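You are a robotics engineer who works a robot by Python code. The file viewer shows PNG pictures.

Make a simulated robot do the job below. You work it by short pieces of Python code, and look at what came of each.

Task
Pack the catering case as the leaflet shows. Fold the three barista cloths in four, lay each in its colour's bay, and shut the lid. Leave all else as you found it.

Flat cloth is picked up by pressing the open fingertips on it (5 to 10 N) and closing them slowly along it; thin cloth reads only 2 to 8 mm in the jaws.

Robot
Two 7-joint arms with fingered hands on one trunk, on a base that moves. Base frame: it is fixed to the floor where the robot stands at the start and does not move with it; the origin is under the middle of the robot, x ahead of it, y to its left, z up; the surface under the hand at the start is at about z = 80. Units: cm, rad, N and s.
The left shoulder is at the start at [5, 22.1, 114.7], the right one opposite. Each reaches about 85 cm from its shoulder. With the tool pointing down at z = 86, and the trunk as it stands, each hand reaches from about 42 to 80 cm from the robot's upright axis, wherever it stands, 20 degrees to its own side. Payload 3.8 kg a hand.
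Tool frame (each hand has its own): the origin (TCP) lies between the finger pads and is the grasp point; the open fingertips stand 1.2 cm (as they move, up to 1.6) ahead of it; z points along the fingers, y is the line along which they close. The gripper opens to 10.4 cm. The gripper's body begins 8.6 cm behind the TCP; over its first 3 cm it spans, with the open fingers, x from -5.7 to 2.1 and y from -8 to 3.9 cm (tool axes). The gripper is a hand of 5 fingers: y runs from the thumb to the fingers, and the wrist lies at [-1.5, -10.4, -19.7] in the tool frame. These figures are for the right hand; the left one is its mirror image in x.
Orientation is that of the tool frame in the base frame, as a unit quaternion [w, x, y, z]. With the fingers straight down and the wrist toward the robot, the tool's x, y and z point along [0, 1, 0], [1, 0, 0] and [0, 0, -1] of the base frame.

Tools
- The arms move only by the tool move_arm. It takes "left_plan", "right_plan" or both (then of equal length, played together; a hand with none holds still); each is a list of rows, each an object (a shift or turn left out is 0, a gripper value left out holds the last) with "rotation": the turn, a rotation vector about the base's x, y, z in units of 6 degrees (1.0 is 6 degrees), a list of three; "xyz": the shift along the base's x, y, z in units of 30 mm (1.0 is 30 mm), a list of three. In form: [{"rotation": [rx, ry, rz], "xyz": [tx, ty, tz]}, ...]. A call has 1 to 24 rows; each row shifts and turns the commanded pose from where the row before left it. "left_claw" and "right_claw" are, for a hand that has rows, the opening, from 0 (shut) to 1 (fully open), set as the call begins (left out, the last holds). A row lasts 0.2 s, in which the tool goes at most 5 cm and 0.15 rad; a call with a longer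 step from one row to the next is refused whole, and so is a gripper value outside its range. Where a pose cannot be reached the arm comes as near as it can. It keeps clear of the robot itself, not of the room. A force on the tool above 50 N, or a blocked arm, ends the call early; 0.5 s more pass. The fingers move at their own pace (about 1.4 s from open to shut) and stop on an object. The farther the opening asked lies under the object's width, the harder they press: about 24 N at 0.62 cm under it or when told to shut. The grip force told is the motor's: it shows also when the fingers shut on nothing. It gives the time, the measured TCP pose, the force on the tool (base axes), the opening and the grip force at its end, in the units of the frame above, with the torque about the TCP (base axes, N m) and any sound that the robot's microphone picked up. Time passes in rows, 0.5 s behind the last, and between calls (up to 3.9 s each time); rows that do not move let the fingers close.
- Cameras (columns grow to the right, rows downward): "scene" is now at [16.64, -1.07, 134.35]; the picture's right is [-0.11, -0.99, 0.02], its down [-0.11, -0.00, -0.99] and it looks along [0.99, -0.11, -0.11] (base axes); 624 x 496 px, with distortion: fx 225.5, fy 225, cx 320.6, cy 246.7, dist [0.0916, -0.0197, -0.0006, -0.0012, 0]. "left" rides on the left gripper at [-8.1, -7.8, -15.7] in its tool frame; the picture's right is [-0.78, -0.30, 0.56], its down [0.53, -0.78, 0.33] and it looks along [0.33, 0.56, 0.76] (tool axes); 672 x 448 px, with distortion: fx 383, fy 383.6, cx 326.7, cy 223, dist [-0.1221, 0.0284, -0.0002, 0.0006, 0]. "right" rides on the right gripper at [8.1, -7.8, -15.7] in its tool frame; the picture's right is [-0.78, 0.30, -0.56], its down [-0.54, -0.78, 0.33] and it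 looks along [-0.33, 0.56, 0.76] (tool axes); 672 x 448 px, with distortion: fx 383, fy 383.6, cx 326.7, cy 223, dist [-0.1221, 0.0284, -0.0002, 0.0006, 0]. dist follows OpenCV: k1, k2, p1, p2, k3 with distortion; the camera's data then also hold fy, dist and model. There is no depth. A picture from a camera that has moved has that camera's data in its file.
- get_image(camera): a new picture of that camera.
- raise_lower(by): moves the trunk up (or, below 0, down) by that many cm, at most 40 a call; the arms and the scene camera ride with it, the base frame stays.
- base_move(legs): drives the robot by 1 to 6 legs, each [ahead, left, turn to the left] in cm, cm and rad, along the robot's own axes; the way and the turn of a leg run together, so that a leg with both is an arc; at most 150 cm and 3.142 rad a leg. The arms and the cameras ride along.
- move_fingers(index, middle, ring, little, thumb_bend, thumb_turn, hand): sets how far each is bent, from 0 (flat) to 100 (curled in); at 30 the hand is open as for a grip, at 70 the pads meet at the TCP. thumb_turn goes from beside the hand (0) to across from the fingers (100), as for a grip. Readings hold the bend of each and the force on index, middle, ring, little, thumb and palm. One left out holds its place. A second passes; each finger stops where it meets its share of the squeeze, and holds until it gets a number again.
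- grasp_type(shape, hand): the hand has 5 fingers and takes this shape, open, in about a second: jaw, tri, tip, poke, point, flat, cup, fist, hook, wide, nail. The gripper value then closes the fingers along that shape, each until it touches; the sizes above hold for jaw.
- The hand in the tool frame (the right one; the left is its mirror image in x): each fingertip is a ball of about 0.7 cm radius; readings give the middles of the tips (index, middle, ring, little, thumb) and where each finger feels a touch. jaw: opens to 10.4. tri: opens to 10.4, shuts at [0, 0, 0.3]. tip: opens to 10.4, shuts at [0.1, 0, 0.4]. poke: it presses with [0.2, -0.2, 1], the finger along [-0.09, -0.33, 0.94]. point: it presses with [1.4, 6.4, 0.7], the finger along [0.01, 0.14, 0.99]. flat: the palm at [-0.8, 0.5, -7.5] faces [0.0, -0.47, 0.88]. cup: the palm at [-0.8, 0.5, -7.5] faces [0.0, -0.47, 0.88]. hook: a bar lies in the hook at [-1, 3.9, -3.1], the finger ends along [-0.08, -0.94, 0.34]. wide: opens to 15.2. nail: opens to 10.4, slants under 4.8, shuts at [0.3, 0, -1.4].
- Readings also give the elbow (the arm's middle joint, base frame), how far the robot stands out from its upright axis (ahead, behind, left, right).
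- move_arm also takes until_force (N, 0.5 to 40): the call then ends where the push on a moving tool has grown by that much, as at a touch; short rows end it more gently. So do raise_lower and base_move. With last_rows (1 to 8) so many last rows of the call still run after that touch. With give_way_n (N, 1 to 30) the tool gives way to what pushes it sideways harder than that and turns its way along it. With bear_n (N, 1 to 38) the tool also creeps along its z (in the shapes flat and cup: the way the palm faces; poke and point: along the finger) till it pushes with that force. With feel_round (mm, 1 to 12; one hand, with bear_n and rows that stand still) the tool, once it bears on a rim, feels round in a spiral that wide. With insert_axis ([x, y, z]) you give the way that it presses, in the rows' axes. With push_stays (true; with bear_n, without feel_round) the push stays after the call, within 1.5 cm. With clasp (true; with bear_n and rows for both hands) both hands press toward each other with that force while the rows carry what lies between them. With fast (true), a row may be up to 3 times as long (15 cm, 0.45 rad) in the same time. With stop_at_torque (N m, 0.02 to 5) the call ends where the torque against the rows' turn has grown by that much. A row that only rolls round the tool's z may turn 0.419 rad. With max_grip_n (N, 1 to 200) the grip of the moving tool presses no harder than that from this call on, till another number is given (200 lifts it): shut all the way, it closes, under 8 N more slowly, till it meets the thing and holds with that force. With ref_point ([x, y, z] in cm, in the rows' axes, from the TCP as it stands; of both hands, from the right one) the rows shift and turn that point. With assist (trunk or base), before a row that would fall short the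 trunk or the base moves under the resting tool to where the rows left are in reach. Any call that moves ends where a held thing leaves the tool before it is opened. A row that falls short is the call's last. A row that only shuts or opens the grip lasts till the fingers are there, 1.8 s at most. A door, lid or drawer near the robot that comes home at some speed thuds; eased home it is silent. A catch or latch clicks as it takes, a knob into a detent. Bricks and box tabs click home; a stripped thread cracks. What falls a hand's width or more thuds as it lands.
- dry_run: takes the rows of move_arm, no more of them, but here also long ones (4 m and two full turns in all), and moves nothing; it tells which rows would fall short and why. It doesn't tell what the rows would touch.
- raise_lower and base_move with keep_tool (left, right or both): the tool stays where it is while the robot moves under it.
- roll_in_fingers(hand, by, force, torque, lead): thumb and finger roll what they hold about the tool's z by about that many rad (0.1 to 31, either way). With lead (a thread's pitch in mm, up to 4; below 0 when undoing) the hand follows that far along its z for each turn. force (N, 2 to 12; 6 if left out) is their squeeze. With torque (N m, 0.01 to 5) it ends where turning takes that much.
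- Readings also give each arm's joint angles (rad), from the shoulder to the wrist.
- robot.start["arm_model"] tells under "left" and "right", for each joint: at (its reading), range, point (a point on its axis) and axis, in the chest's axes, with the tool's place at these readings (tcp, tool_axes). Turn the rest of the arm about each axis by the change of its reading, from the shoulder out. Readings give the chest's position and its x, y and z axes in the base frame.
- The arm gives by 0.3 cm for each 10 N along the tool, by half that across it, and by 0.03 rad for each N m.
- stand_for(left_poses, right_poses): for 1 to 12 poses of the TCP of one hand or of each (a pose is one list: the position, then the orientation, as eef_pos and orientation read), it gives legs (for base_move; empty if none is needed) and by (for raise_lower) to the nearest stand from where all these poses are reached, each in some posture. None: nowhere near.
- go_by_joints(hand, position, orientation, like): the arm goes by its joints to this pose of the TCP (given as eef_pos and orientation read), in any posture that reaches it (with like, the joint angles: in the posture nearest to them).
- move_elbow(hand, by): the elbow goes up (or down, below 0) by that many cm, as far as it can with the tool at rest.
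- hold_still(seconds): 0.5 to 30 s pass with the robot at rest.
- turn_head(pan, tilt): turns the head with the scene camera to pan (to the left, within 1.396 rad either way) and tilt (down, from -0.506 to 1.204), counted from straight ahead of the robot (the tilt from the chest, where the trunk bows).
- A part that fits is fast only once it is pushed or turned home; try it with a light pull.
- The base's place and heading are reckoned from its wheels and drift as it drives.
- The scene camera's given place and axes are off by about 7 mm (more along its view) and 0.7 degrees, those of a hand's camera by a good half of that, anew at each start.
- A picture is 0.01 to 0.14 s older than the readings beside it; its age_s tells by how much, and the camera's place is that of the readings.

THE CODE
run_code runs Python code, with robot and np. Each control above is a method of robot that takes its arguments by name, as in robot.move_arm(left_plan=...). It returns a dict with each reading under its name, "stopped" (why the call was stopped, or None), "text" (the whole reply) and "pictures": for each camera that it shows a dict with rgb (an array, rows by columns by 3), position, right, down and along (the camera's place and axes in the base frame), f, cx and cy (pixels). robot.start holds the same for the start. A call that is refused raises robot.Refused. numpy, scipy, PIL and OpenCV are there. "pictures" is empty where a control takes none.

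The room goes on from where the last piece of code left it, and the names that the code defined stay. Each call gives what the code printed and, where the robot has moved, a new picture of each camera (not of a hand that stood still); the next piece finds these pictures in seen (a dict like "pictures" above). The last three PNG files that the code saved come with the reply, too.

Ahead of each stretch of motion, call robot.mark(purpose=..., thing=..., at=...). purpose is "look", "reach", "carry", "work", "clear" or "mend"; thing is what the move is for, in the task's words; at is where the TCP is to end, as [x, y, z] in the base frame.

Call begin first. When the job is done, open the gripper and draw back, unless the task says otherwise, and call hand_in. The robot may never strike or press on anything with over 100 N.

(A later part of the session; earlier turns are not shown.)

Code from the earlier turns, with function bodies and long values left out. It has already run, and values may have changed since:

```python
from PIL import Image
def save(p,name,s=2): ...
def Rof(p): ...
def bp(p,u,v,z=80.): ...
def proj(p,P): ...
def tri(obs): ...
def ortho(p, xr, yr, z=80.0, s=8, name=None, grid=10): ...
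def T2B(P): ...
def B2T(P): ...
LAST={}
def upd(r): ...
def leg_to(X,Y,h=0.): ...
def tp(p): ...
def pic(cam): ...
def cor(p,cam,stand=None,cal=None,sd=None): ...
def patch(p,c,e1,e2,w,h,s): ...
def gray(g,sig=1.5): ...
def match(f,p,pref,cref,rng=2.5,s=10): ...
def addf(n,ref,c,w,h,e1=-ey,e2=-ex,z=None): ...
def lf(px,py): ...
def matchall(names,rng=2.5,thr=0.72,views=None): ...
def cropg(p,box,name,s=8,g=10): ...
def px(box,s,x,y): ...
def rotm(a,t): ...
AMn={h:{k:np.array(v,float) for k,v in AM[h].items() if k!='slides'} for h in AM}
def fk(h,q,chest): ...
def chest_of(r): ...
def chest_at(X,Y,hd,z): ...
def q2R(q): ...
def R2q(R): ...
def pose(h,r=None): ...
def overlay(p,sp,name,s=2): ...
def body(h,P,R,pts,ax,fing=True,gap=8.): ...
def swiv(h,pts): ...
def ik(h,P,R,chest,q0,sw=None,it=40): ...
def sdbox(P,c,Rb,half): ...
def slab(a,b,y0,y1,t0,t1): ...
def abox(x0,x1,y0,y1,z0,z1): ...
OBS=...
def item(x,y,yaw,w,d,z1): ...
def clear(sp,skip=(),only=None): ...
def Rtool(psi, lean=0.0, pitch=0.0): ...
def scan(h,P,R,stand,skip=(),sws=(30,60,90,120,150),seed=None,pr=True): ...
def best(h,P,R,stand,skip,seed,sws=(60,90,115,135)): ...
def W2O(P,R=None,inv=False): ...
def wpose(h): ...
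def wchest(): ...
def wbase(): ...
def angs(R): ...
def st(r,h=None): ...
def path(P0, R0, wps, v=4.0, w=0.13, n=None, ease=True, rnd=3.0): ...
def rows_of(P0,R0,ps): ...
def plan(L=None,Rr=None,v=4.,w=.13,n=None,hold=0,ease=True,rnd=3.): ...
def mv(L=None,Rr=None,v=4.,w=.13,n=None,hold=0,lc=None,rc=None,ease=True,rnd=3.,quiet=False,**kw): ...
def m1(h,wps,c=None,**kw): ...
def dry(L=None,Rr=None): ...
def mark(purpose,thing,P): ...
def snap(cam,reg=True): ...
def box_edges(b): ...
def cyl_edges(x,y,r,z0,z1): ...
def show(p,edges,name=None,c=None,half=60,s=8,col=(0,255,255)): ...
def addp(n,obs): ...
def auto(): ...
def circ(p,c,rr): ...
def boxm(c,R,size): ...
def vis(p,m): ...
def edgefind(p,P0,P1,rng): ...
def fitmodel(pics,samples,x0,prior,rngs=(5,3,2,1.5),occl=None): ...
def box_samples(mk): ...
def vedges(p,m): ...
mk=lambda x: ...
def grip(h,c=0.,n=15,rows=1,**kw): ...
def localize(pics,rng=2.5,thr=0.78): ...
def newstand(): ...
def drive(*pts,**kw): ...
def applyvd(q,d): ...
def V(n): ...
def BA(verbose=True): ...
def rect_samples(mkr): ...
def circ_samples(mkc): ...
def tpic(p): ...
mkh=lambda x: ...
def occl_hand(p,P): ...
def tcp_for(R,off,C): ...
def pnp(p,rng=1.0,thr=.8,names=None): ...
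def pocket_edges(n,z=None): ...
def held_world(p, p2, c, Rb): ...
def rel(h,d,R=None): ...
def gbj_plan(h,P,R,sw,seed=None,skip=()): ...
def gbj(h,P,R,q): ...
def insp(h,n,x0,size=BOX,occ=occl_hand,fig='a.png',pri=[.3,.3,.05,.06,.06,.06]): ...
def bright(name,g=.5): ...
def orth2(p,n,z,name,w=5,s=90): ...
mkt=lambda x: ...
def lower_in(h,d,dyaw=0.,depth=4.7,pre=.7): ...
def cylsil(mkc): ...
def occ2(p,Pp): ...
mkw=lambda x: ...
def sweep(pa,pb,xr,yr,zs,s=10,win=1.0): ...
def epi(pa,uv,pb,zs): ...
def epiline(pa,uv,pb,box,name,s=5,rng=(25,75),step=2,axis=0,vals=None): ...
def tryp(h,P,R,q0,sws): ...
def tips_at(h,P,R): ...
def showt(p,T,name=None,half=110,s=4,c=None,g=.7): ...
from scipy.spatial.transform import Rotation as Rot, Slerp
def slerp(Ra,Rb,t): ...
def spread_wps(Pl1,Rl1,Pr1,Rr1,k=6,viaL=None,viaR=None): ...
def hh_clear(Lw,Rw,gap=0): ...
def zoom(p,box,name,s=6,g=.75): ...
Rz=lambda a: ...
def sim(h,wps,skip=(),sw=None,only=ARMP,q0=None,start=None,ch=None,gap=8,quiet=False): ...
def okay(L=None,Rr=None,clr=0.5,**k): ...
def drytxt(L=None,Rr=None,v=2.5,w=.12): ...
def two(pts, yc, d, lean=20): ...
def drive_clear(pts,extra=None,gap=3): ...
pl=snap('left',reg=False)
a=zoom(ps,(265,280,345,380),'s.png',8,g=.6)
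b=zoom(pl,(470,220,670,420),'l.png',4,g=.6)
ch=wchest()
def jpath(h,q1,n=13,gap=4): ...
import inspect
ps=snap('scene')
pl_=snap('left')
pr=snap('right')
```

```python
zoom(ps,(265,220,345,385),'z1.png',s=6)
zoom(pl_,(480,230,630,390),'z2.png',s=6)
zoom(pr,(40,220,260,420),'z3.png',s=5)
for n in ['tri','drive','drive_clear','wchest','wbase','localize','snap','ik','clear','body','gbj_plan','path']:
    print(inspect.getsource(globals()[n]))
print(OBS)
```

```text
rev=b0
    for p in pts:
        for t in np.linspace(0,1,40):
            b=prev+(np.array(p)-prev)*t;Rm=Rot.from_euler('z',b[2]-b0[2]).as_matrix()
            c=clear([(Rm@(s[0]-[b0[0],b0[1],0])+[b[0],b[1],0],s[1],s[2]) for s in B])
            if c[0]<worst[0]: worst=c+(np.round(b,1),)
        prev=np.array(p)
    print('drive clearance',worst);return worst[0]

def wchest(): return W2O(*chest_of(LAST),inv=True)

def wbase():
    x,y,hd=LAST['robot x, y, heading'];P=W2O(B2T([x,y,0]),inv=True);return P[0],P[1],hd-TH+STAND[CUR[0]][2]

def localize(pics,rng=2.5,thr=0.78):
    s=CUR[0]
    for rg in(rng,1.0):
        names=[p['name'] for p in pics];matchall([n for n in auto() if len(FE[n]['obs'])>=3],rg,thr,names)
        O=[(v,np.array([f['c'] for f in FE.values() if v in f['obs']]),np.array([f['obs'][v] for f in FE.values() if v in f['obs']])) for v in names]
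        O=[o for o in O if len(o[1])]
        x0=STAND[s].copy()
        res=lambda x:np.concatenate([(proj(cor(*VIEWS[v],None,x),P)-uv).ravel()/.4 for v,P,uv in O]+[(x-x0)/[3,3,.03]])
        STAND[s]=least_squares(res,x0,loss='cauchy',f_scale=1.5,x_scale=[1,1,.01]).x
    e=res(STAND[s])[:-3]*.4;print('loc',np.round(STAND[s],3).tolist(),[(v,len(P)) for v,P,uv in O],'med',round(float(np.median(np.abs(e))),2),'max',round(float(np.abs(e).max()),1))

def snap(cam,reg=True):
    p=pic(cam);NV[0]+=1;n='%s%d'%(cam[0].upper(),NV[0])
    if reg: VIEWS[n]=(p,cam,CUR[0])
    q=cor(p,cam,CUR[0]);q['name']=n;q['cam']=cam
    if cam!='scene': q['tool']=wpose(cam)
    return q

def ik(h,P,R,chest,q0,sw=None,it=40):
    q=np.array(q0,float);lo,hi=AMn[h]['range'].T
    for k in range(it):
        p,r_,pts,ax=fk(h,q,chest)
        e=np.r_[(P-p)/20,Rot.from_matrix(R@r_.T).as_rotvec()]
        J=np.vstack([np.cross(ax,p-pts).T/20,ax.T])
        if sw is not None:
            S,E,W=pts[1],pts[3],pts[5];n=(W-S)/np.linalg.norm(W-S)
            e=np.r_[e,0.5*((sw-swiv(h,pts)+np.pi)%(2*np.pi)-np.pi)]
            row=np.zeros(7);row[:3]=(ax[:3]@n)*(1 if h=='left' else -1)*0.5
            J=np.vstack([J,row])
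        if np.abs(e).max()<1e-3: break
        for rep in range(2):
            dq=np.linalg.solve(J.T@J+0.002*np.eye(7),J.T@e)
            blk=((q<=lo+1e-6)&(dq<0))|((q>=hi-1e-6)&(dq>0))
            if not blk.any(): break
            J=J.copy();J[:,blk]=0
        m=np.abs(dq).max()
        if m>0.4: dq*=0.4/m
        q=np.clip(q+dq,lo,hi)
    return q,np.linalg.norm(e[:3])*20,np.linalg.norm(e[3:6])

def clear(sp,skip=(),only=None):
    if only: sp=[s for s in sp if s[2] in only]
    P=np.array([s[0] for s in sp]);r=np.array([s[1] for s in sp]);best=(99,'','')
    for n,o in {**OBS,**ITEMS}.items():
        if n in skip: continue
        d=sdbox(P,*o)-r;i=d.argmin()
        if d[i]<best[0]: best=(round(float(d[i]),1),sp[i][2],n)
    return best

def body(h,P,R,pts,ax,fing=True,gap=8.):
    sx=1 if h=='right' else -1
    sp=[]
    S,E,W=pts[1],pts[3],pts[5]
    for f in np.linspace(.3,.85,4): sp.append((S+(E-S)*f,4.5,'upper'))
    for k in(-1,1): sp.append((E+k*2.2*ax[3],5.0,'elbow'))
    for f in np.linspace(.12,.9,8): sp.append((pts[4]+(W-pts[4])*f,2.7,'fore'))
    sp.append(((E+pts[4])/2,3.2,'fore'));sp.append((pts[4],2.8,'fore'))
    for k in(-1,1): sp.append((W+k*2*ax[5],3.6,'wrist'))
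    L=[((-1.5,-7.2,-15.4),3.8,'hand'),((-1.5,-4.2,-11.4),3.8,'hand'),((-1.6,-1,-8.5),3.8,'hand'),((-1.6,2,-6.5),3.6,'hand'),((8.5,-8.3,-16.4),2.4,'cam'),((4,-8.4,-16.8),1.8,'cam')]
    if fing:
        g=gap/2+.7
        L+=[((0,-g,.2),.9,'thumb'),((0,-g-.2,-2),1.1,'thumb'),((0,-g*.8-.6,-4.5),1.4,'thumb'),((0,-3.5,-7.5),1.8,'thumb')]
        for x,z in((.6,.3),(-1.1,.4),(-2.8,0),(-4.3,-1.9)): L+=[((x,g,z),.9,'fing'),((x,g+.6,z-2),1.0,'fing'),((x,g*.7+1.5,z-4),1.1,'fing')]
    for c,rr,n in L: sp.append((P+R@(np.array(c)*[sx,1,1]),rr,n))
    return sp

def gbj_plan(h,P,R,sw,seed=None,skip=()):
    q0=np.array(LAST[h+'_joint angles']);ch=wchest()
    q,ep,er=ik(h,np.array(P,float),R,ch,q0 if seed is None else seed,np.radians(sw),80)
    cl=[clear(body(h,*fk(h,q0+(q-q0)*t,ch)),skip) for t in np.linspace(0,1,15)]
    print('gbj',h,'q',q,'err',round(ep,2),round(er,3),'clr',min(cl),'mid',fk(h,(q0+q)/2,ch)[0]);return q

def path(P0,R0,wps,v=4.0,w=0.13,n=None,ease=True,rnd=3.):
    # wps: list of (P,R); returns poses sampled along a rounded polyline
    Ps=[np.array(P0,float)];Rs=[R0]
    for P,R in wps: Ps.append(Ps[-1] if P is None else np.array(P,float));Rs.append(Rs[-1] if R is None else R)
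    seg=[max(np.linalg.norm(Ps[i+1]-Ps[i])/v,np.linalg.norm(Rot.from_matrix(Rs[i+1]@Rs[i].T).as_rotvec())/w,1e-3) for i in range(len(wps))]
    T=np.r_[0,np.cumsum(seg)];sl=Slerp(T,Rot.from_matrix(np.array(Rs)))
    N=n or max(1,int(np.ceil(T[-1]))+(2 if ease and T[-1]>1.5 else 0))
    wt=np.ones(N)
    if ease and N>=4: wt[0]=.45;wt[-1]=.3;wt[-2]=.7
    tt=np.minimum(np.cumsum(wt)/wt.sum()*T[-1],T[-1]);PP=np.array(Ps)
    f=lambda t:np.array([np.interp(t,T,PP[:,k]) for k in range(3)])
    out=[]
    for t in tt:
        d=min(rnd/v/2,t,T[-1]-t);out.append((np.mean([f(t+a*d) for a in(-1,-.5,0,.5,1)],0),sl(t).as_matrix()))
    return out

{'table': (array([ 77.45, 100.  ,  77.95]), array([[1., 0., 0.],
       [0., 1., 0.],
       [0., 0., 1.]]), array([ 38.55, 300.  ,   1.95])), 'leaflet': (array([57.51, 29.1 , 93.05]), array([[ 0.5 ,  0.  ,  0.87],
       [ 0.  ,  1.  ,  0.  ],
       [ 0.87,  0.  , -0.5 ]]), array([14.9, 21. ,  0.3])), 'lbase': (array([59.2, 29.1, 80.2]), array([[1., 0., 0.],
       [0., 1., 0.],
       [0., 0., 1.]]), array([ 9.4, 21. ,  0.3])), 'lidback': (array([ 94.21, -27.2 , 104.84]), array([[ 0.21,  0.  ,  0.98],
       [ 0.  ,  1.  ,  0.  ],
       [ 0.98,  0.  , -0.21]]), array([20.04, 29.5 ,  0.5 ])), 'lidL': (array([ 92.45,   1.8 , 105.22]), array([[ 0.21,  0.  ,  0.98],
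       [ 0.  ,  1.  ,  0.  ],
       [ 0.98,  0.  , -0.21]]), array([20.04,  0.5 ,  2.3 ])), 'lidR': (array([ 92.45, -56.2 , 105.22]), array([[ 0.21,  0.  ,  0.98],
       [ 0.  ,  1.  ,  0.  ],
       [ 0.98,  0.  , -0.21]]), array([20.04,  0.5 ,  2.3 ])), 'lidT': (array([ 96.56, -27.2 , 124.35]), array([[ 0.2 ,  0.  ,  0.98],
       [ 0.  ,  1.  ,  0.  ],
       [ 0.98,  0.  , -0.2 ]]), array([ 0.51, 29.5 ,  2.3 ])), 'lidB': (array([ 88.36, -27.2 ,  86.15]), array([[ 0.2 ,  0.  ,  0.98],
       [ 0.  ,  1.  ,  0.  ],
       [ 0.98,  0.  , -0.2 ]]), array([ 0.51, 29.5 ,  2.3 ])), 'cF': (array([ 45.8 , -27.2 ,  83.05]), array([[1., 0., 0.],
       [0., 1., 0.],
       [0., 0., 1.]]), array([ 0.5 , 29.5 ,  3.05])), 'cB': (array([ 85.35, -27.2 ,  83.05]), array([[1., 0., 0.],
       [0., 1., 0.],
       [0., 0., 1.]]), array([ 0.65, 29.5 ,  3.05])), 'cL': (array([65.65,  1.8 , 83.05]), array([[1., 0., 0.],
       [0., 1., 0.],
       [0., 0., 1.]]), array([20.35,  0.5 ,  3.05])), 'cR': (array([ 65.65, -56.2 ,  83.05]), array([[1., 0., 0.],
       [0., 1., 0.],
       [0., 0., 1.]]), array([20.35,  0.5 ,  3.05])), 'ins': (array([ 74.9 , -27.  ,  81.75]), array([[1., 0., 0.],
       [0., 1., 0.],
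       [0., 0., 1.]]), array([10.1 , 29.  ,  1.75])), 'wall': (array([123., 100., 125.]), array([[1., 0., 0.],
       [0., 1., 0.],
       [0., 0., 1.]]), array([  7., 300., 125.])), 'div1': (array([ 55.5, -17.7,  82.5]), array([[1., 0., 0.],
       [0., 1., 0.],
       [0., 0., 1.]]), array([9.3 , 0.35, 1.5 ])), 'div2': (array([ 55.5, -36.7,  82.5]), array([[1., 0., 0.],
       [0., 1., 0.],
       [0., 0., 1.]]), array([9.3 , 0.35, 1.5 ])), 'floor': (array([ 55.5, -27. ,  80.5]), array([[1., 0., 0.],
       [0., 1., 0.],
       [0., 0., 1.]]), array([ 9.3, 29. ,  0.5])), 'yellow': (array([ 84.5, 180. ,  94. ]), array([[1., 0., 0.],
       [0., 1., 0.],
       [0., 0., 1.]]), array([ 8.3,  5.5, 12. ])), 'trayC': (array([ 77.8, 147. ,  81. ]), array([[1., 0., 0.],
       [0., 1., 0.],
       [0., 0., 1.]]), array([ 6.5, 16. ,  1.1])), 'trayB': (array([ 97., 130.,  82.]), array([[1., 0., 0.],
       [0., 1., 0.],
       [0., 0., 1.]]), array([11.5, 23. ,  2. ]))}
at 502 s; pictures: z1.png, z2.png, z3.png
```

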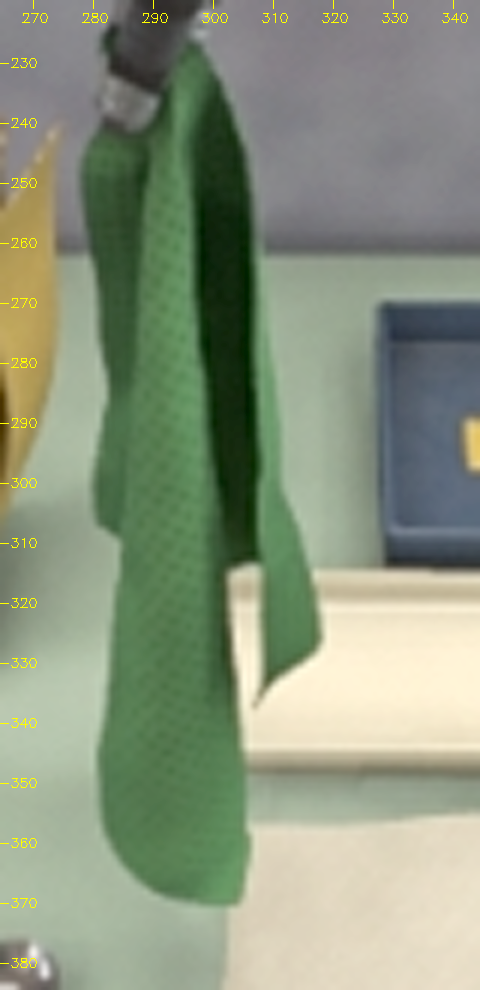

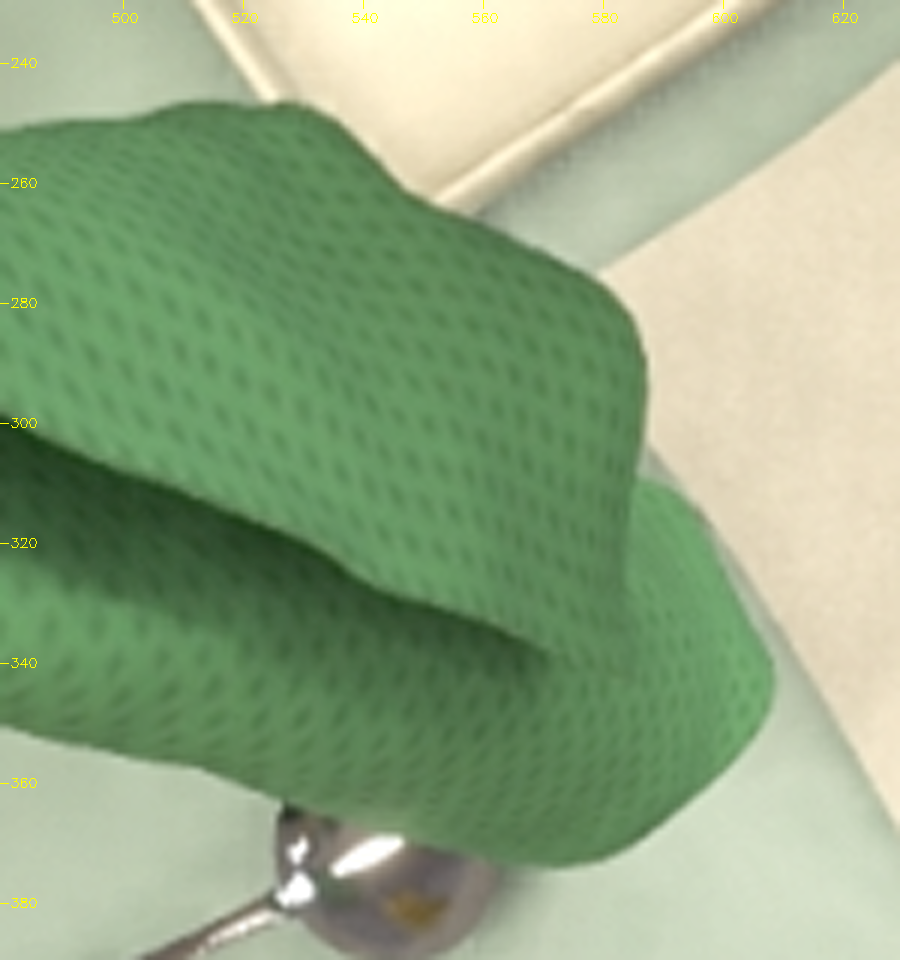

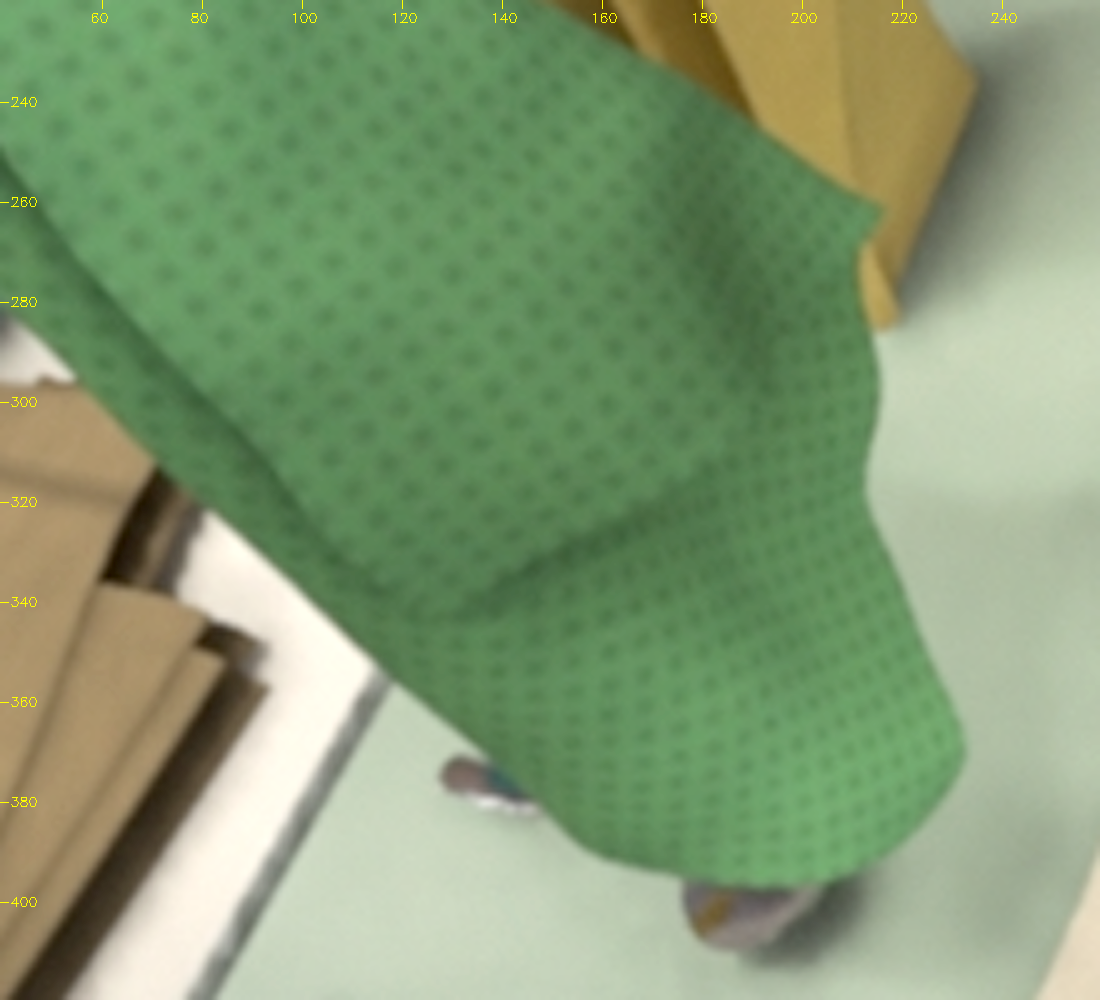

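```python
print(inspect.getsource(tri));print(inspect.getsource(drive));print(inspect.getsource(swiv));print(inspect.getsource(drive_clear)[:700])
Cn=tri([(ps,307,337.3),(pl_,583,342),(pr,126,343)]) if False else None
print(AMn['left']['range'],AMn['right']['range'])
print(LAST['left_joint angles'],LAST['right_joint angles'])
print(LAST['text'][:2500])
```

```text
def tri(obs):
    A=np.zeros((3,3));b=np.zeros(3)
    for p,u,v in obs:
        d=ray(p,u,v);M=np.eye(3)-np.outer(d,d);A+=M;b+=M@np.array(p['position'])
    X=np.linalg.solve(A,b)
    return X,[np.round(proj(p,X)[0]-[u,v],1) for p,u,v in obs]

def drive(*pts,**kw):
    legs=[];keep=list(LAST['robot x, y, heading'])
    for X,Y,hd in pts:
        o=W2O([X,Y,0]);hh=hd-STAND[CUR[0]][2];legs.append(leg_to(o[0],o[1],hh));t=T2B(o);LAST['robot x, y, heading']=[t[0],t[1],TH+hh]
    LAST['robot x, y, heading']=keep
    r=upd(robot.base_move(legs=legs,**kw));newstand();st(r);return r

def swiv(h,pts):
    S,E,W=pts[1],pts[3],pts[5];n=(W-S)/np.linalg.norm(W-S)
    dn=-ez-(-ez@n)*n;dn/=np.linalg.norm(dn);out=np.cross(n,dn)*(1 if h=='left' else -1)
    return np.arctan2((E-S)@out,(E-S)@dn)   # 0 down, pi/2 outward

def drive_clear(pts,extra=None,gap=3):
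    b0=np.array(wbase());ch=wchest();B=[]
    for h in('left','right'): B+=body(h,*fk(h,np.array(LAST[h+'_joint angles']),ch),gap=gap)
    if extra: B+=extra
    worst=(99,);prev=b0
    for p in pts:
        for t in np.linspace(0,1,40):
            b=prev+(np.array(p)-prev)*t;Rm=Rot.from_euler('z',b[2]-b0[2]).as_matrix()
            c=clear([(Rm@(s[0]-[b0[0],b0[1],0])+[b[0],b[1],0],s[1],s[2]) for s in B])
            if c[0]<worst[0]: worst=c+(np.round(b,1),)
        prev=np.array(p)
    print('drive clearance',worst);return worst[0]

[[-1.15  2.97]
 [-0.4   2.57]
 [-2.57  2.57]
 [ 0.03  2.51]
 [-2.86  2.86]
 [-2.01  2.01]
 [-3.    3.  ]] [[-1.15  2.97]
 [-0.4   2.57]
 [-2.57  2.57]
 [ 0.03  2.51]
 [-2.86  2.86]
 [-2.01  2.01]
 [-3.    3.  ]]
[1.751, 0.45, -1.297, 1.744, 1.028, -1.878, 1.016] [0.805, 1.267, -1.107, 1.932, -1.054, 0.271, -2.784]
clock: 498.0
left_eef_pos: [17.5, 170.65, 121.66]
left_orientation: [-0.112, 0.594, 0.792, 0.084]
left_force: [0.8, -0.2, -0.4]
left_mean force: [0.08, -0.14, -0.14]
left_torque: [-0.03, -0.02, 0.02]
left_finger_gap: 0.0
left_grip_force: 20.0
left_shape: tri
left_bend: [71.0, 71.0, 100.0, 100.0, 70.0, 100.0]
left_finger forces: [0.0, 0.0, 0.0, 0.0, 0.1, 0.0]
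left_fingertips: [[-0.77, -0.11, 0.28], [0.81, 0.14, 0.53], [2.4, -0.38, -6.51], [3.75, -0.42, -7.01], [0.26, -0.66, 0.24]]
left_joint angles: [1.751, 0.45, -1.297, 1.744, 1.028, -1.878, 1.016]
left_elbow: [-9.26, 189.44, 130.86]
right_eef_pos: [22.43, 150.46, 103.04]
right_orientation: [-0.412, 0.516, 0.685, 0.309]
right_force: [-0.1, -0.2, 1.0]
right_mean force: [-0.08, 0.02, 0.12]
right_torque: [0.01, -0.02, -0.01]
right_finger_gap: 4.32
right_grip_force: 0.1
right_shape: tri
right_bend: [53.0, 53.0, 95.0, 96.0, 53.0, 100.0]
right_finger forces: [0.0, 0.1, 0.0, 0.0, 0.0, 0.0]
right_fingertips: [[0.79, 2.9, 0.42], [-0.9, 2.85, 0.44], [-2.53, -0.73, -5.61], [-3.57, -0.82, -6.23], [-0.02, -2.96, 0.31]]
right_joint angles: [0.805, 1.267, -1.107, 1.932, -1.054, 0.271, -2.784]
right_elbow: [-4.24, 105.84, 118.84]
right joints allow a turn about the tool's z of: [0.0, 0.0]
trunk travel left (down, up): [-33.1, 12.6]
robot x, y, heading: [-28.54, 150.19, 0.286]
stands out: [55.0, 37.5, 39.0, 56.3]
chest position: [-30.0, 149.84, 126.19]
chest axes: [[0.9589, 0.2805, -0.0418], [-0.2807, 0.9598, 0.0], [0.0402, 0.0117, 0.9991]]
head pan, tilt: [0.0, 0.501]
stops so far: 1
at 502 s; pictures: none, as the robot has not moved
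```

```python
print(tri([(ps,307,337.3),(pl_,583,342),(pr,126,343)]))
def chest_at(X,Y,hd,z):
    P0,R0=wchest();b0=wbase();Rm=Rot.from_euler('z',np.radians(hd)-b0[2]).as_matrix()
    P=Rm@(P0-[b0[0],b0[1],0])+[X,Y,0];P[2]=z;return P,Rm@R0
def twoY(pts,xc,d,lean=20):
    return ([(np.array([xc+d/2,y,z]),Rtool(-90,-lean,p)) for y,z,p in pts],[(np.array([xc-d/2,y,z]),Rtool(-90,lean,p)) for y,z,p in pts])
pts=[(74.5,112,0),(74.2,106.8,0),(70.8,104.6,0),(59,93.3,0),(63.5,92.3,0),(68.5,88.7,0),(72,82,0)]
Lw,Rw=twoY(pts,48.4,23)
seedq=np.array([0.6,0.6,-0.5,1.6,1.0,-1.0,0.5])
for X,Y,hd,z in[(5,100,-45,120),(8,108,-55,120),(10,112,-65,120),(10,115,-75,120),(2,105,-55,120),(8,108,-55,126),(10,112,-65,126),(12,118,-90,120)]:
    ch=chest_at(X,Y,hd,z);print('---',X,Y,hd,z)
    for h,w in(('left',Lw),('right',Rw)):
        for sw in(50,75):
            q,ep,er=ik(h,*w[0],ch,seedq,np.radians(sw),100)
            sim(h,w[1:],sw=sw,q0=q,start=w[0],ch=ch,gap=0,only=('upper','elbow','fore','wrist','cam'))
```

```text
(array([ 59.59, 158.4 ,  99.98]), [array([-0.6, -0.9]), array([1.9, 0.6]), array([1., 1.])])
--- 5 100 -45 120
sim left worst (15.3, 'wrist', 'table', array([59.9, 72. , 82. ])) err 5.63 margin 0.17 min|q6| 1.2 q [ 0.92  0.48 -0.7   0.85  1.49 -1.2  -0.7 ] sw 50
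sim left worst (14.4, 'wrist', 'table', array([59.9, 72. , 82. ])) err 4.66 margin 0.0 min|q6| 1.21 q [ 1.27  0.15  1.89  0.03 -1.06 -1.29 -1.14] sw 75
sim right worst (17.9, 'cam', 'table', array([36.9, 72. , 82. ])) err 3.49 margin 0.0 min|q6| 1.79 q [ 0.74  0.29 -1.35  1.84  0.02 -1.79  2.18] sw 50
sim right worst (17.9, 'cam', 'table', array([36.9, 72. , 82. ])) err 1.35 margin 0.0 min|q6| 1.69 q [ 1.12  0.31 -1.71  1.84  0.37 -1.72  2.5 ] sw 75
--- 8 108 -55 120
sim left worst (15.4, 'wrist', 'table', array([59.9, 72. , 82. ])) err 5.58 margin 0.13 min|q6| 1.06 q [ 0.85  0.54 -0.64  0.94  1.43 -1.12 -0.55] sw 50
sim left worst (15.3, 'wrist', 'table', array([59.9, 72. , 82. ])) err 4.47 margin 0.14 min|q6| 0.94 q [ 1.05  0.67 -1.14  0.94  1.84 -0.94 -0.56] sw 75
sim right worst (17.9, 'cam', 'table', array([36.9, 72. , 82. ])) err 2.04 margin 0.0 min|q6| 1.59 q [ 0.73  0.32 -1.26  1.78  0.04 -1.59  1.96] sw 50
sim right worst (17.9, 'cam', 'table', array([36.9, 72. , 82. ])) err 0.04 margin 0.0 min|q6| 1.48 q [ 1.11  0.37 -1.65  1.78  0.33 -1.53  2.28] sw 75
--- 10 112 -65 120
sim left worst (15.4, 'wrist', 'table', array([59.9, 72. , 82. ])) err 0.02 margin 0.38 min|q6| 1.1 q [ 0.68  0.67 -0.47  1.11  1.37 -1.1  -0.42] sw 50
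sim left worst (15.4, 'wrist', 'table', array([59.9, 72. , 82. ])) err 0.02 margin 0.38 min|q6| 0.88 q [ 0.9   0.85 -0.99  1.11  1.75 -0.88 -0.42] sw 75
sim right worst (17.9, 'wrist', 'table', array([36.9, 72. , 82. ])) err 0.51 margin 0.0 min|q6| 1.45 q [ 0.77  0.24 -1.27  1.67  0.08 -1.45  1.82] sw 50
sim right worst (17.9, 'cam', 'table', array([36.9, 72. , 82. ])) err 0.02 margin 0.14 min|q6| 1.33 q [ 1.12  0.28 -1.64  1.67  0.35 -1.39  2.12] sw 75
--- 10 115 -75 120
sim left worst (15.3, 'elbow', 'table', array([59.9, 72. , 82. ])) err 0.01 margin 0.49 min|q6| 1.1 q [ 0.49  0.77 -0.24  1.19  1.35 -1.1  -0.38] sw 50
sim left worst (15.5, 'wrist', 'table', array([59.9, 72. , 82. ])) err 0.01 margin 0.61 min|q6| 0.87 q [ 0.68  1.   -0.74  1.19  1.72 -0.87 -0.37] sw 75
sim right worst (17.8, 'wrist', 'table', array([36.9, 72. , 82. ])) err 0.02 margin 0.12 min|q6| 1.29 q [ 0.84  0.06 -1.3   1.45  0.13 -1.31  1.7 ] sw 50
sim right worst (17.9, 'cam', 'table', array([36.9, 72. , 82. ])) err 0.02 margin 0.29 min|q6| 1.18 q [ 1.15  0.1  -1.64  1.45  0.39 -1.24  1.98] sw 75
--- 2 105 -55 120
sim left worst (14.9, 'wrist', 'table', array([59.9, 72. , 82. ])) err 13.55 margin 0.0 min|q6| 1.15 q [ 1.28  0.3   2.38  0.03 -1.5  -1.24 -1.12] sw 50
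sim left worst (14.9, 'wrist', 'table', array([59.9, 72. , 82. ])) err 11.73 margin 0.0 min|q6| 1.14 q [ 1.27  0.3   1.95  0.03 -1.06 -1.24 -1.12] sw 75
sim right worst (17.9, 'cam', 'table', array([36.9, 72. , 82. ])) err 1.75 margin 0.0 min|q6| 1.59 q [ 0.82  0.11 -1.33  1.56  0.06 -1.59  2.01] sw 50
sim right worst (17.9, 'cam', 'table', array([36.9, 72. , 82. ])) err 0.02 margin 0.02 min|q6| 1.49 q [ 1.14  0.14 -1.67  1.56  0.38 -1.53  2.29] sw 75
--- 8 108 -55 126
sim left worst (14.7, 'wrist', 'table', array([59.9, 72. , 82. ])) err 9.83 margin 0.0 min|q6| 1.1 q [ 1.18  0.19  2.37  0.03 -1.45 -1.1  -1.13] sw 50
sim left worst (15.3, 'wrist', 'table', array([59.9, 72. , 82. ])) err 8.19 margin 0.1 min|q6| 0.9 q [ 1.01  0.55 -1.16  0.7   1.92 -0.9  -0.76] sw 75
sim right worst (17.9, 'cam', 'table', array([36.9, 72. , 82. ])) err 1.13 margin 0.0 min|q6| 1.45 q [ 0.68  0.31 -1.32  1.64 -0.03 -1.45  2.02] sw 50
sim right worst (17.9, 'cam', 'table', array([36.9, 72. , 82. ])) err 0.02 margin 0.08 min|q6| 1.38 q [ 1.03  0.32 -1.71  1.64  0.25 -1.42  2.32] sw 75
--- 10 112 -65 126
sim left worst (14.1, 'wrist', 'table', array([59.9, 72. , 82. ])) err 3.99 margin 0.0 min|q6| 1.07 q [ 1.15  0.31  2.43  0.03 -1.45 -1.11 -1.1 ] sw 50
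sim left worst (19.5, 'cam', 'leaflet', array([59.9, 61.6, 95.8])) err 5.75 margin 0.0 min|q6| 0.96 q [ 1.76 -0.    2.57  1.29 -1.35 -0.98 -1.8 ] sw -144
sim right worst (17.9, 'cam', 'table', array([36.9, 72. , 82. ])) err 0.02 margin 0.06 min|q6| 1.31 q [ 0.72  0.22 -1.32  1.52  0.01 -1.31  1.88] sw 50
sim right worst (17.9, 'cam', 'table', array([36.9, 72. , 82. ])) err 0.02 margin 0.22 min|q6| 1.23 q [ 1.05  0.24 -1.7   1.52  0.26 -1.27  2.17] sw 75
--- 12 118 -90 120
sim left worst (13.9, 'elbow', 'table', array([59.9, 72. , 82. ])) err 0.02 margin 0.47 min|q6| 1.11 q [ 0.03  0.82  0.26  1.39  1.31 -1.11 -0.31] sw 50
sim left worst (15.6, 'wrist', 'table', array([59.9, 72. , 82. ])) err 0.02 margin 0.31 min|q6| 0.84 q [-0.03  1.11 -0.01  1.39  1.64 -0.84 -0.27] sw 75
sim right worst (17.7, 'wrist', 'table', array([36.9, 72. , 82. ])) err 0.0 margin 0.04 min|q6| 1.04 q [ 0.9  -0.17 -1.36  1.2   0.21 -1.13  1.53] sw 50
sim right worst (17.8, 'wrist', 'table', array([36.9, 72. , 82. ])) err 0.02 margin 0.09 min|q6| 0.96 q [ 1.16 -0.15 -1.67  1.2   0.47 -1.06  1.78] sw 75
at 502 s; pictures: none, as the robot has not moved
```

```python
Lw=[(np.array([63.,160.5,121.]),Rtool(85,5))]
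print(okay(L=Lw,gap=0))
Pp=np.array([62.5,143.5,101.5]);Rp=Rtool(-22,80)
for sw in(30,45,60):
    q,ep,er=ik('right',Pp,Rp,wchest(),np.array([0.0,0.8,-0.2,1.98,1.6,-0.5,0.55]),np.radians(sw),100);print(sw,np.round(q,2),round(ep,2),round(er,3))
    if sw==45: qP=q
jpath('right',qP)
```

```text
sim left worst (23.7, 'hand', 'yellow', array([ 64.8, 161.9, 121.6])) err 0.02 margin 0.0 min|q6| 1.92 q [ 2.24  0.04 -2.03  1.2   1.94 -2.01  2.36] sw 130
True
30 [-0.21  0.44 -0.08  2.1   1.03 -0.41  0.85] 0.0 0.0
45 [-0.17  0.67 -0.22  2.1   0.78 -0.24  1.27] 0.0 0.0
60 [-0.07  0.9  -0.4   2.1  -0.12 -0.16  2.33] 0.0 0.001
[ 63.9 141.1 103. ] dev 0.0 (17.7, 'fing', 'trayC') other 20.3 maxY 142.6
[ 64.5 143.6 106. ] dev 3.9 (18.9, 'fing', 'trayC') other 21.1 maxY 144.9
[ 65.6 144.7 108.4] dev 6.7 (19.7, 'hand', 'trayC') other 18.2 maxY 146.5
[ 67.  144.6 109.8] dev 8.2 (20.0, 'hand', 'trayC') other 17.7 maxY 147.8
[ 68.3 143.9 109.8] dev 8.5 (20.8, 'hand', 'trayC') other 17.5 maxY 148.1
[ 69.2 143.1 108.5] dev 7.9 (18.4, 'cam', 'table') other 17.1 maxY 147.8
[ 69.4 142.6 106.4] dev 6.6 (15.2, 'cam', 'table') other 17.5 maxY 147.6
[ 68.7 142.6 104.1] dev 5.1 (14.7, 'cam', 'table') other 18.3 maxY 147.3
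[ 67.5 143.2 102.2] dev 4.1 (16.9, 'cam', 'table') other 19.0 maxY 146.8
[ 65.9 143.9 101. ] dev 3.3 (17.0, 'thumb', 'trayC') other 20.5 maxY 146.7
[ 64.4 144.5 100.7] dev 2.3 (17.8, 'thumb', 'trayC') other 22.2 maxY 146.3
[ 63.3 144.4 101. ] dev 1.3 (17.3, 'fing', 'trayC') other 23.0 maxY 146.0
[ 62.5 143.5 101.5] dev 0.0 (16.2, 'fing', 'trayC') other 23.8 maxY 145.6
at 502 s; pictures: scene
```

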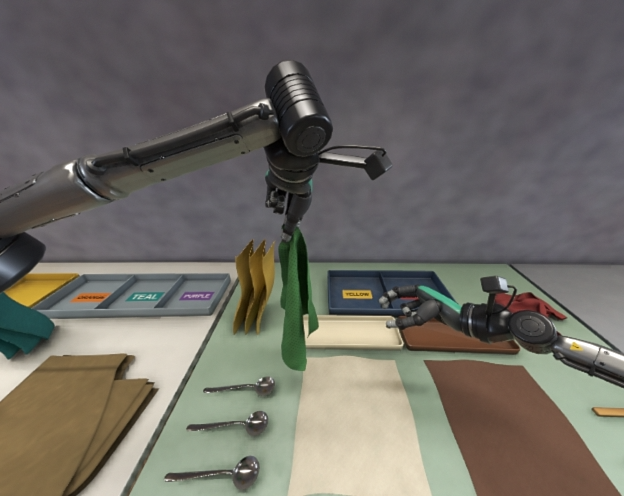

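```python
for P in([63.,160.5,118.],[66.,160.5,118.],[66,156,118.]):
  for ps_,ln,pt in[(75,5,0),(75,5,-12),(85,0,-12),(85,8,-15)]:
    print(P,ps_,ln,pt,end=' ');sim('left',[(np.array(P),Rtool(ps_,ln,pt))],gap=0)
for Pp in([65.,150,97.5],[67,147,97.5]):
  for ps_ in(-5,-15,-25):
    for sw in(30,50):
        q,ep,er=ik('right',np.array(Pp),Rtool(ps_,78),wchest(),np.array([0.0,0.8,-0.2,1.98,1.6,-0.5,0.55]),np.radians(sw),100);print(Pp,ps_,sw,np.round(q,2),round(ep,2))
```

```text
[63.0, 160.5, 118.0] 75 5 0 sim left worst (22.3, 'hand', 'yellow', array([ 63.5, 160.8, 118.9])) err 0.02 margin 0.0 min|q6| 1.92 q [ 2.11  0.14 -1.87  1.35  1.71 -2.01  2.32] sw 118
[63.0, 160.5, 118.0] 75 5 -12 sim left worst (21.2, 'hand', 'yellow', array([ 63.1, 160.6, 118.2])) err 0.03 margin 0.0 min|q6| 1.92 q [ 1.99  0.27 -1.68  1.38  1.68 -2.01  2.32] sw 105
[63.0, 160.5, 118.0] 85 0 -12 sim left worst (21.7, 'hand', 'yellow', array([ 63.5, 160.9, 118.9])) err 0.02 margin 0.0 min|q6| 1.91 q [ 1.99  0.29 -1.67  1.42  1.68 -2.01  2.54] sw 104
[63.0, 160.5, 118.0] 85 8 -15 sim left worst (21.2, 'hand', 'yellow', array([ 63.4, 160.8, 118.7])) err 0.03 margin 0.0 min|q6| 1.92 q [ 2.02  0.24 -1.74  1.28  1.82 -2.01  2.43] sw 107
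[66.0, 160.5, 118.0] 75 5 0 sim left worst (20.9, 'hand', 'yellow', array([ 66. , 160.5, 118. ])) err 0.02 margin 0.0 min|q6| 1.91 q [ 2.06  0.08 -1.87  1.19  1.64 -2.01  2.21] sw 117
[66.0, 160.5, 118.0] 75 5 -12 sim left worst (19.7, 'hand', 'yellow', array([ 66. , 160.5, 118. ])) err 0.02 margin 0.0 min|q6| 1.91 q [ 1.96  0.21 -1.67  1.22  1.61 -2.01  2.22] sw 103
[66.0, 160.5, 118.0] 85 0 -12 sim left worst (20.2, 'hand', 'yellow', array([ 66. , 160.5, 118. ])) err 0.03 margin 0.0 min|q6| 1.91 q [ 1.96  0.23 -1.66  1.27  1.62 -2.01  2.44] sw 103
[66.0, 160.5, 118.0] 85 8 -15 sim left worst (19.7, 'hand', 'yellow', array([ 66. , 160.5, 118. ])) err 0.03 margin 0.0 min|q6| 1.91 q [ 1.99  0.17 -1.76  1.1   1.78 -2.01  2.31] sw 108
[66, 156, 118.0] 75 5 0 sim left worst (23.1, 'hand', 'yellow', array([ 65.4, 159.2, 119.9])) err 0.02 margin 0.0 min|q6| 1.92 q [ 2.06 -0.08 -1.89  1.02  1.68 -2.01  2.2 ] sw 120
[66, 156, 118.0] 75 5 -12 sim left worst (22.1, 'hand', 'yellow', array([ 65.7, 157.7, 119. ])) err 0.03 margin 0.0 min|q6| 1.91 q [ 1.96  0.06 -1.68  1.08  1.63 -2.01  2.22] sw 105
[66, 156, 118.0] 85 0 -12 sim left worst (22.3, 'hand', 'yellow', array([ 65.6, 158.1, 119.3])) err 0.02 margin 0.0 min|q6| 1.91 q [ 1.96  0.08 -1.67  1.13  1.63 -2.01  2.45] sw 104
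[66, 156, 118.0] 85 8 -15 sim left worst (21.9, 'hand', 'yellow', array([ 65.7, 157.5, 118.9])) err 0.02 margin 0.0 min|q6| 1.92 q [ 1.99  0.01 -1.77  0.95  1.81 -2.01  2.31] sw 110
[65.0, 150, 97.5] -5 30 [ 0.07  0.42 -0.27  1.78  1.48 -0.57  0.37] 0.01
[65.0, 150, 97.5] -5 50 [ 0.2   0.68 -0.54  1.78  1.74 -0.31  0.35] 0.0
[65.0, 150, 97.5] -15 30 [-0.    0.44 -0.32  1.88  1.09 -0.36  0.74] 0.0
[65.0, 150, 97.5] -15 50 [ 0.15  0.7  -0.59  1.88  0.66 -0.15  1.43] 0.0
[65.0, 150, 97.5] -25 30 [-0.04  0.46 -0.41  1.96  0.2  -0.28  1.63] 0.0
[65.0, 150, 97.5] -25 50 [ 0.15  0.72 -0.69  1.96 -0.48 -0.32  2.57] 0.0
[67, 147, 97.5] -5 30 [ 0.12  0.42 -0.2   1.69  1.57 -0.64  0.28] 0.02
[67, 147, 97.5] -5 50 [ 0.22  0.68 -0.48  1.69  1.88 -0.4   0.21] 0.01
[67, 147, 97.5] -15 30 [ 0.03  0.43 -0.24  1.81  1.28 -0.43  0.56] 0.0
[67, 147, 97.5] -15 50 [ 0.15  0.7  -0.5   1.81  1.29 -0.18  0.8 ] 0.0
[67, 147, 97.5] -25 30 [-0.02  0.44 -0.31  1.9   0.61 -0.29  1.24] 0.0
[67, 147, 97.5] -25 50 [ 0.13  0.71 -0.57  1.9  -0.23 -0.23  2.32] 0.0
at 502 s; pictures: none, as the robot has not moved
```

```python
Lw=[(np.array([63.5,159.5,119.]),Rtool(85,4,-10))]
Pp=np.array([65.5,143.5,99.5]);Rp=Rtool(-8,78)
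qP,ep,er=ik('right',Pp,Rp,wchest(),np.array([0.1,0.5,-0.25,1.8,1.5,-0.55,0.35]),np.radians(35),100);print(np.round(qP,2),ep)
if okay(L=Lw,gap=0):
    mark('work','green cloth',Lw[-1][0])
    mv(L=Lw,v=3,w=.11)
    jpath('right',qP,n=7)
    mark('reach','second corner of the green cloth',Pp)
    gbj('right',Pp,Rp,qP)
    print(LAST['left_joint angles'],LAST['right_joint angles'])
```

```text
[ 0.02  0.5  -0.13  1.82  1.57 -0.62  0.37] 9.195372148734305e-05
sim left worst (22.5, 'hand', 'yellow', array([ 64.1, 160.5, 120.1])) err 0.03 margin 0.0 min|q6| 1.92 q [ 2.07  0.17 -1.79  1.26  1.8  -2.01  2.45] sw 112
t 505.5 stopped: None | base [ 15.04 154.98   0.  ] chest [ 13.6 155.  126.1]
  left [ 63.74 159.4  118.97] [85.6 -4.  -9.6] F [ 0.2 -0.5 -0.1] gap 0.0 grip 19.7 ff [0.1, 0.1, 0.0, 0.0, 0.0, 0.0] 
     q [ 2.17  0.13 -1.94  1.25  1.93 -1.92  2.41] sw 122 clr (22.7, 'hand', 'yellow')
  > left joints allow a turn about the tool's z of: [4.189, -0.698]
  > stops so far: 1
[ 63.9 141.1 103. ] dev 0.0 (17.7, 'fing', 'trayC') other 21.2 maxY 142.6
[ 68.7 143.3 110.6] dev 9.2 (20.9, 'fing', 'trayC') other 14.6 maxY 145.1
[ 73.8 139.9 112.2] dev 13.5 (21.6, 'hand', 'trayC') other 17.0 maxY 144.6
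[ 76.1 136.7 106.7] dev 13.5 (16.7, 'cam', 'table') other 18.5 maxY 143.2
[ 74.  137.7  99.4] dev 10.2 (15.1, 'thumb', 'trayC') other 20.4 maxY 142.3
[ 69.3 141.7  96.5] dev 5.1 (12.4, 'thumb', 'trayC') other 22.8 maxY 143.9
[ 65.5 143.5  99.3] dev 0.0 (13.0, 'fing', 'trayC') other 22.6 maxY 145.0
t 509.9 stopped: None | base [ 15.04 154.98   0.  ] chest [ 13.6 155.1 126. ]
  right [ 65.45 143.46  99.49] [ -8.1 -77.9  -0.1] F [0.9 0.5 0.1] gap 4.27 grip 0.0 ff [0.0, 0.0, 0.1, 0.1, 0.0, 0.1] 
     q [ 0.03  0.51 -0.13  1.83  1.55 -0.61  0.39] sw 35 clr (14.3, 'hand', 'trayC')
  > stops so far: 1
[2.178, 0.134, -1.941, 1.246, 1.93, -1.922, 2.407] [0.026, 0.511, -0.129, 1.827, 1.553, -0.614, 0.393]
at 510 s; pictures: scene, right, left
```

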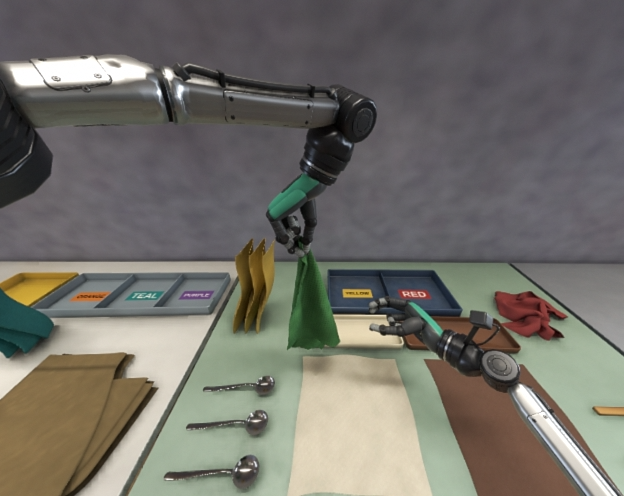

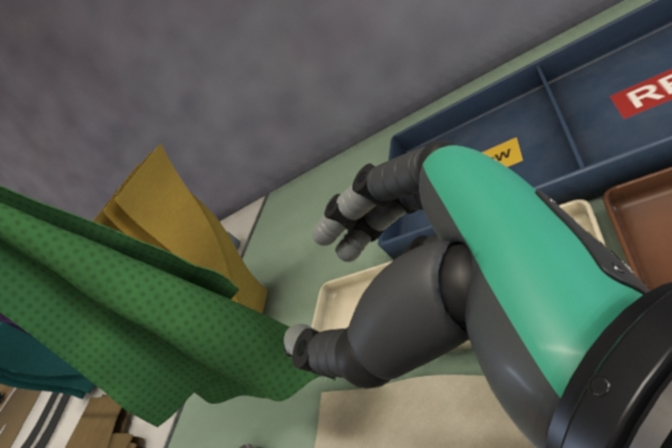

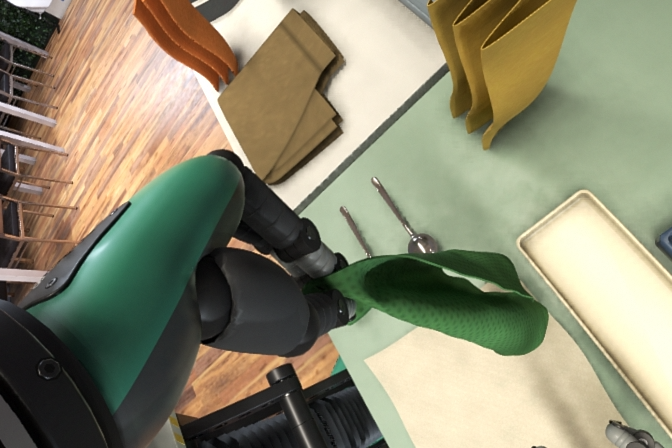

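```python
ps=snap('scene',False);pl_=snap('left',False);pr=snap('right',False)
zoom(ps,(275,240,355,365),'z1.png',s=8)
zoom(pl_,(400,230,570,370),'z2.png',s=6)
zoom(pr,(90,220,330,440),'z3.png',s=4)
```

```text
at 510 s; pictures: z1.png, z2.png, z3.png
```

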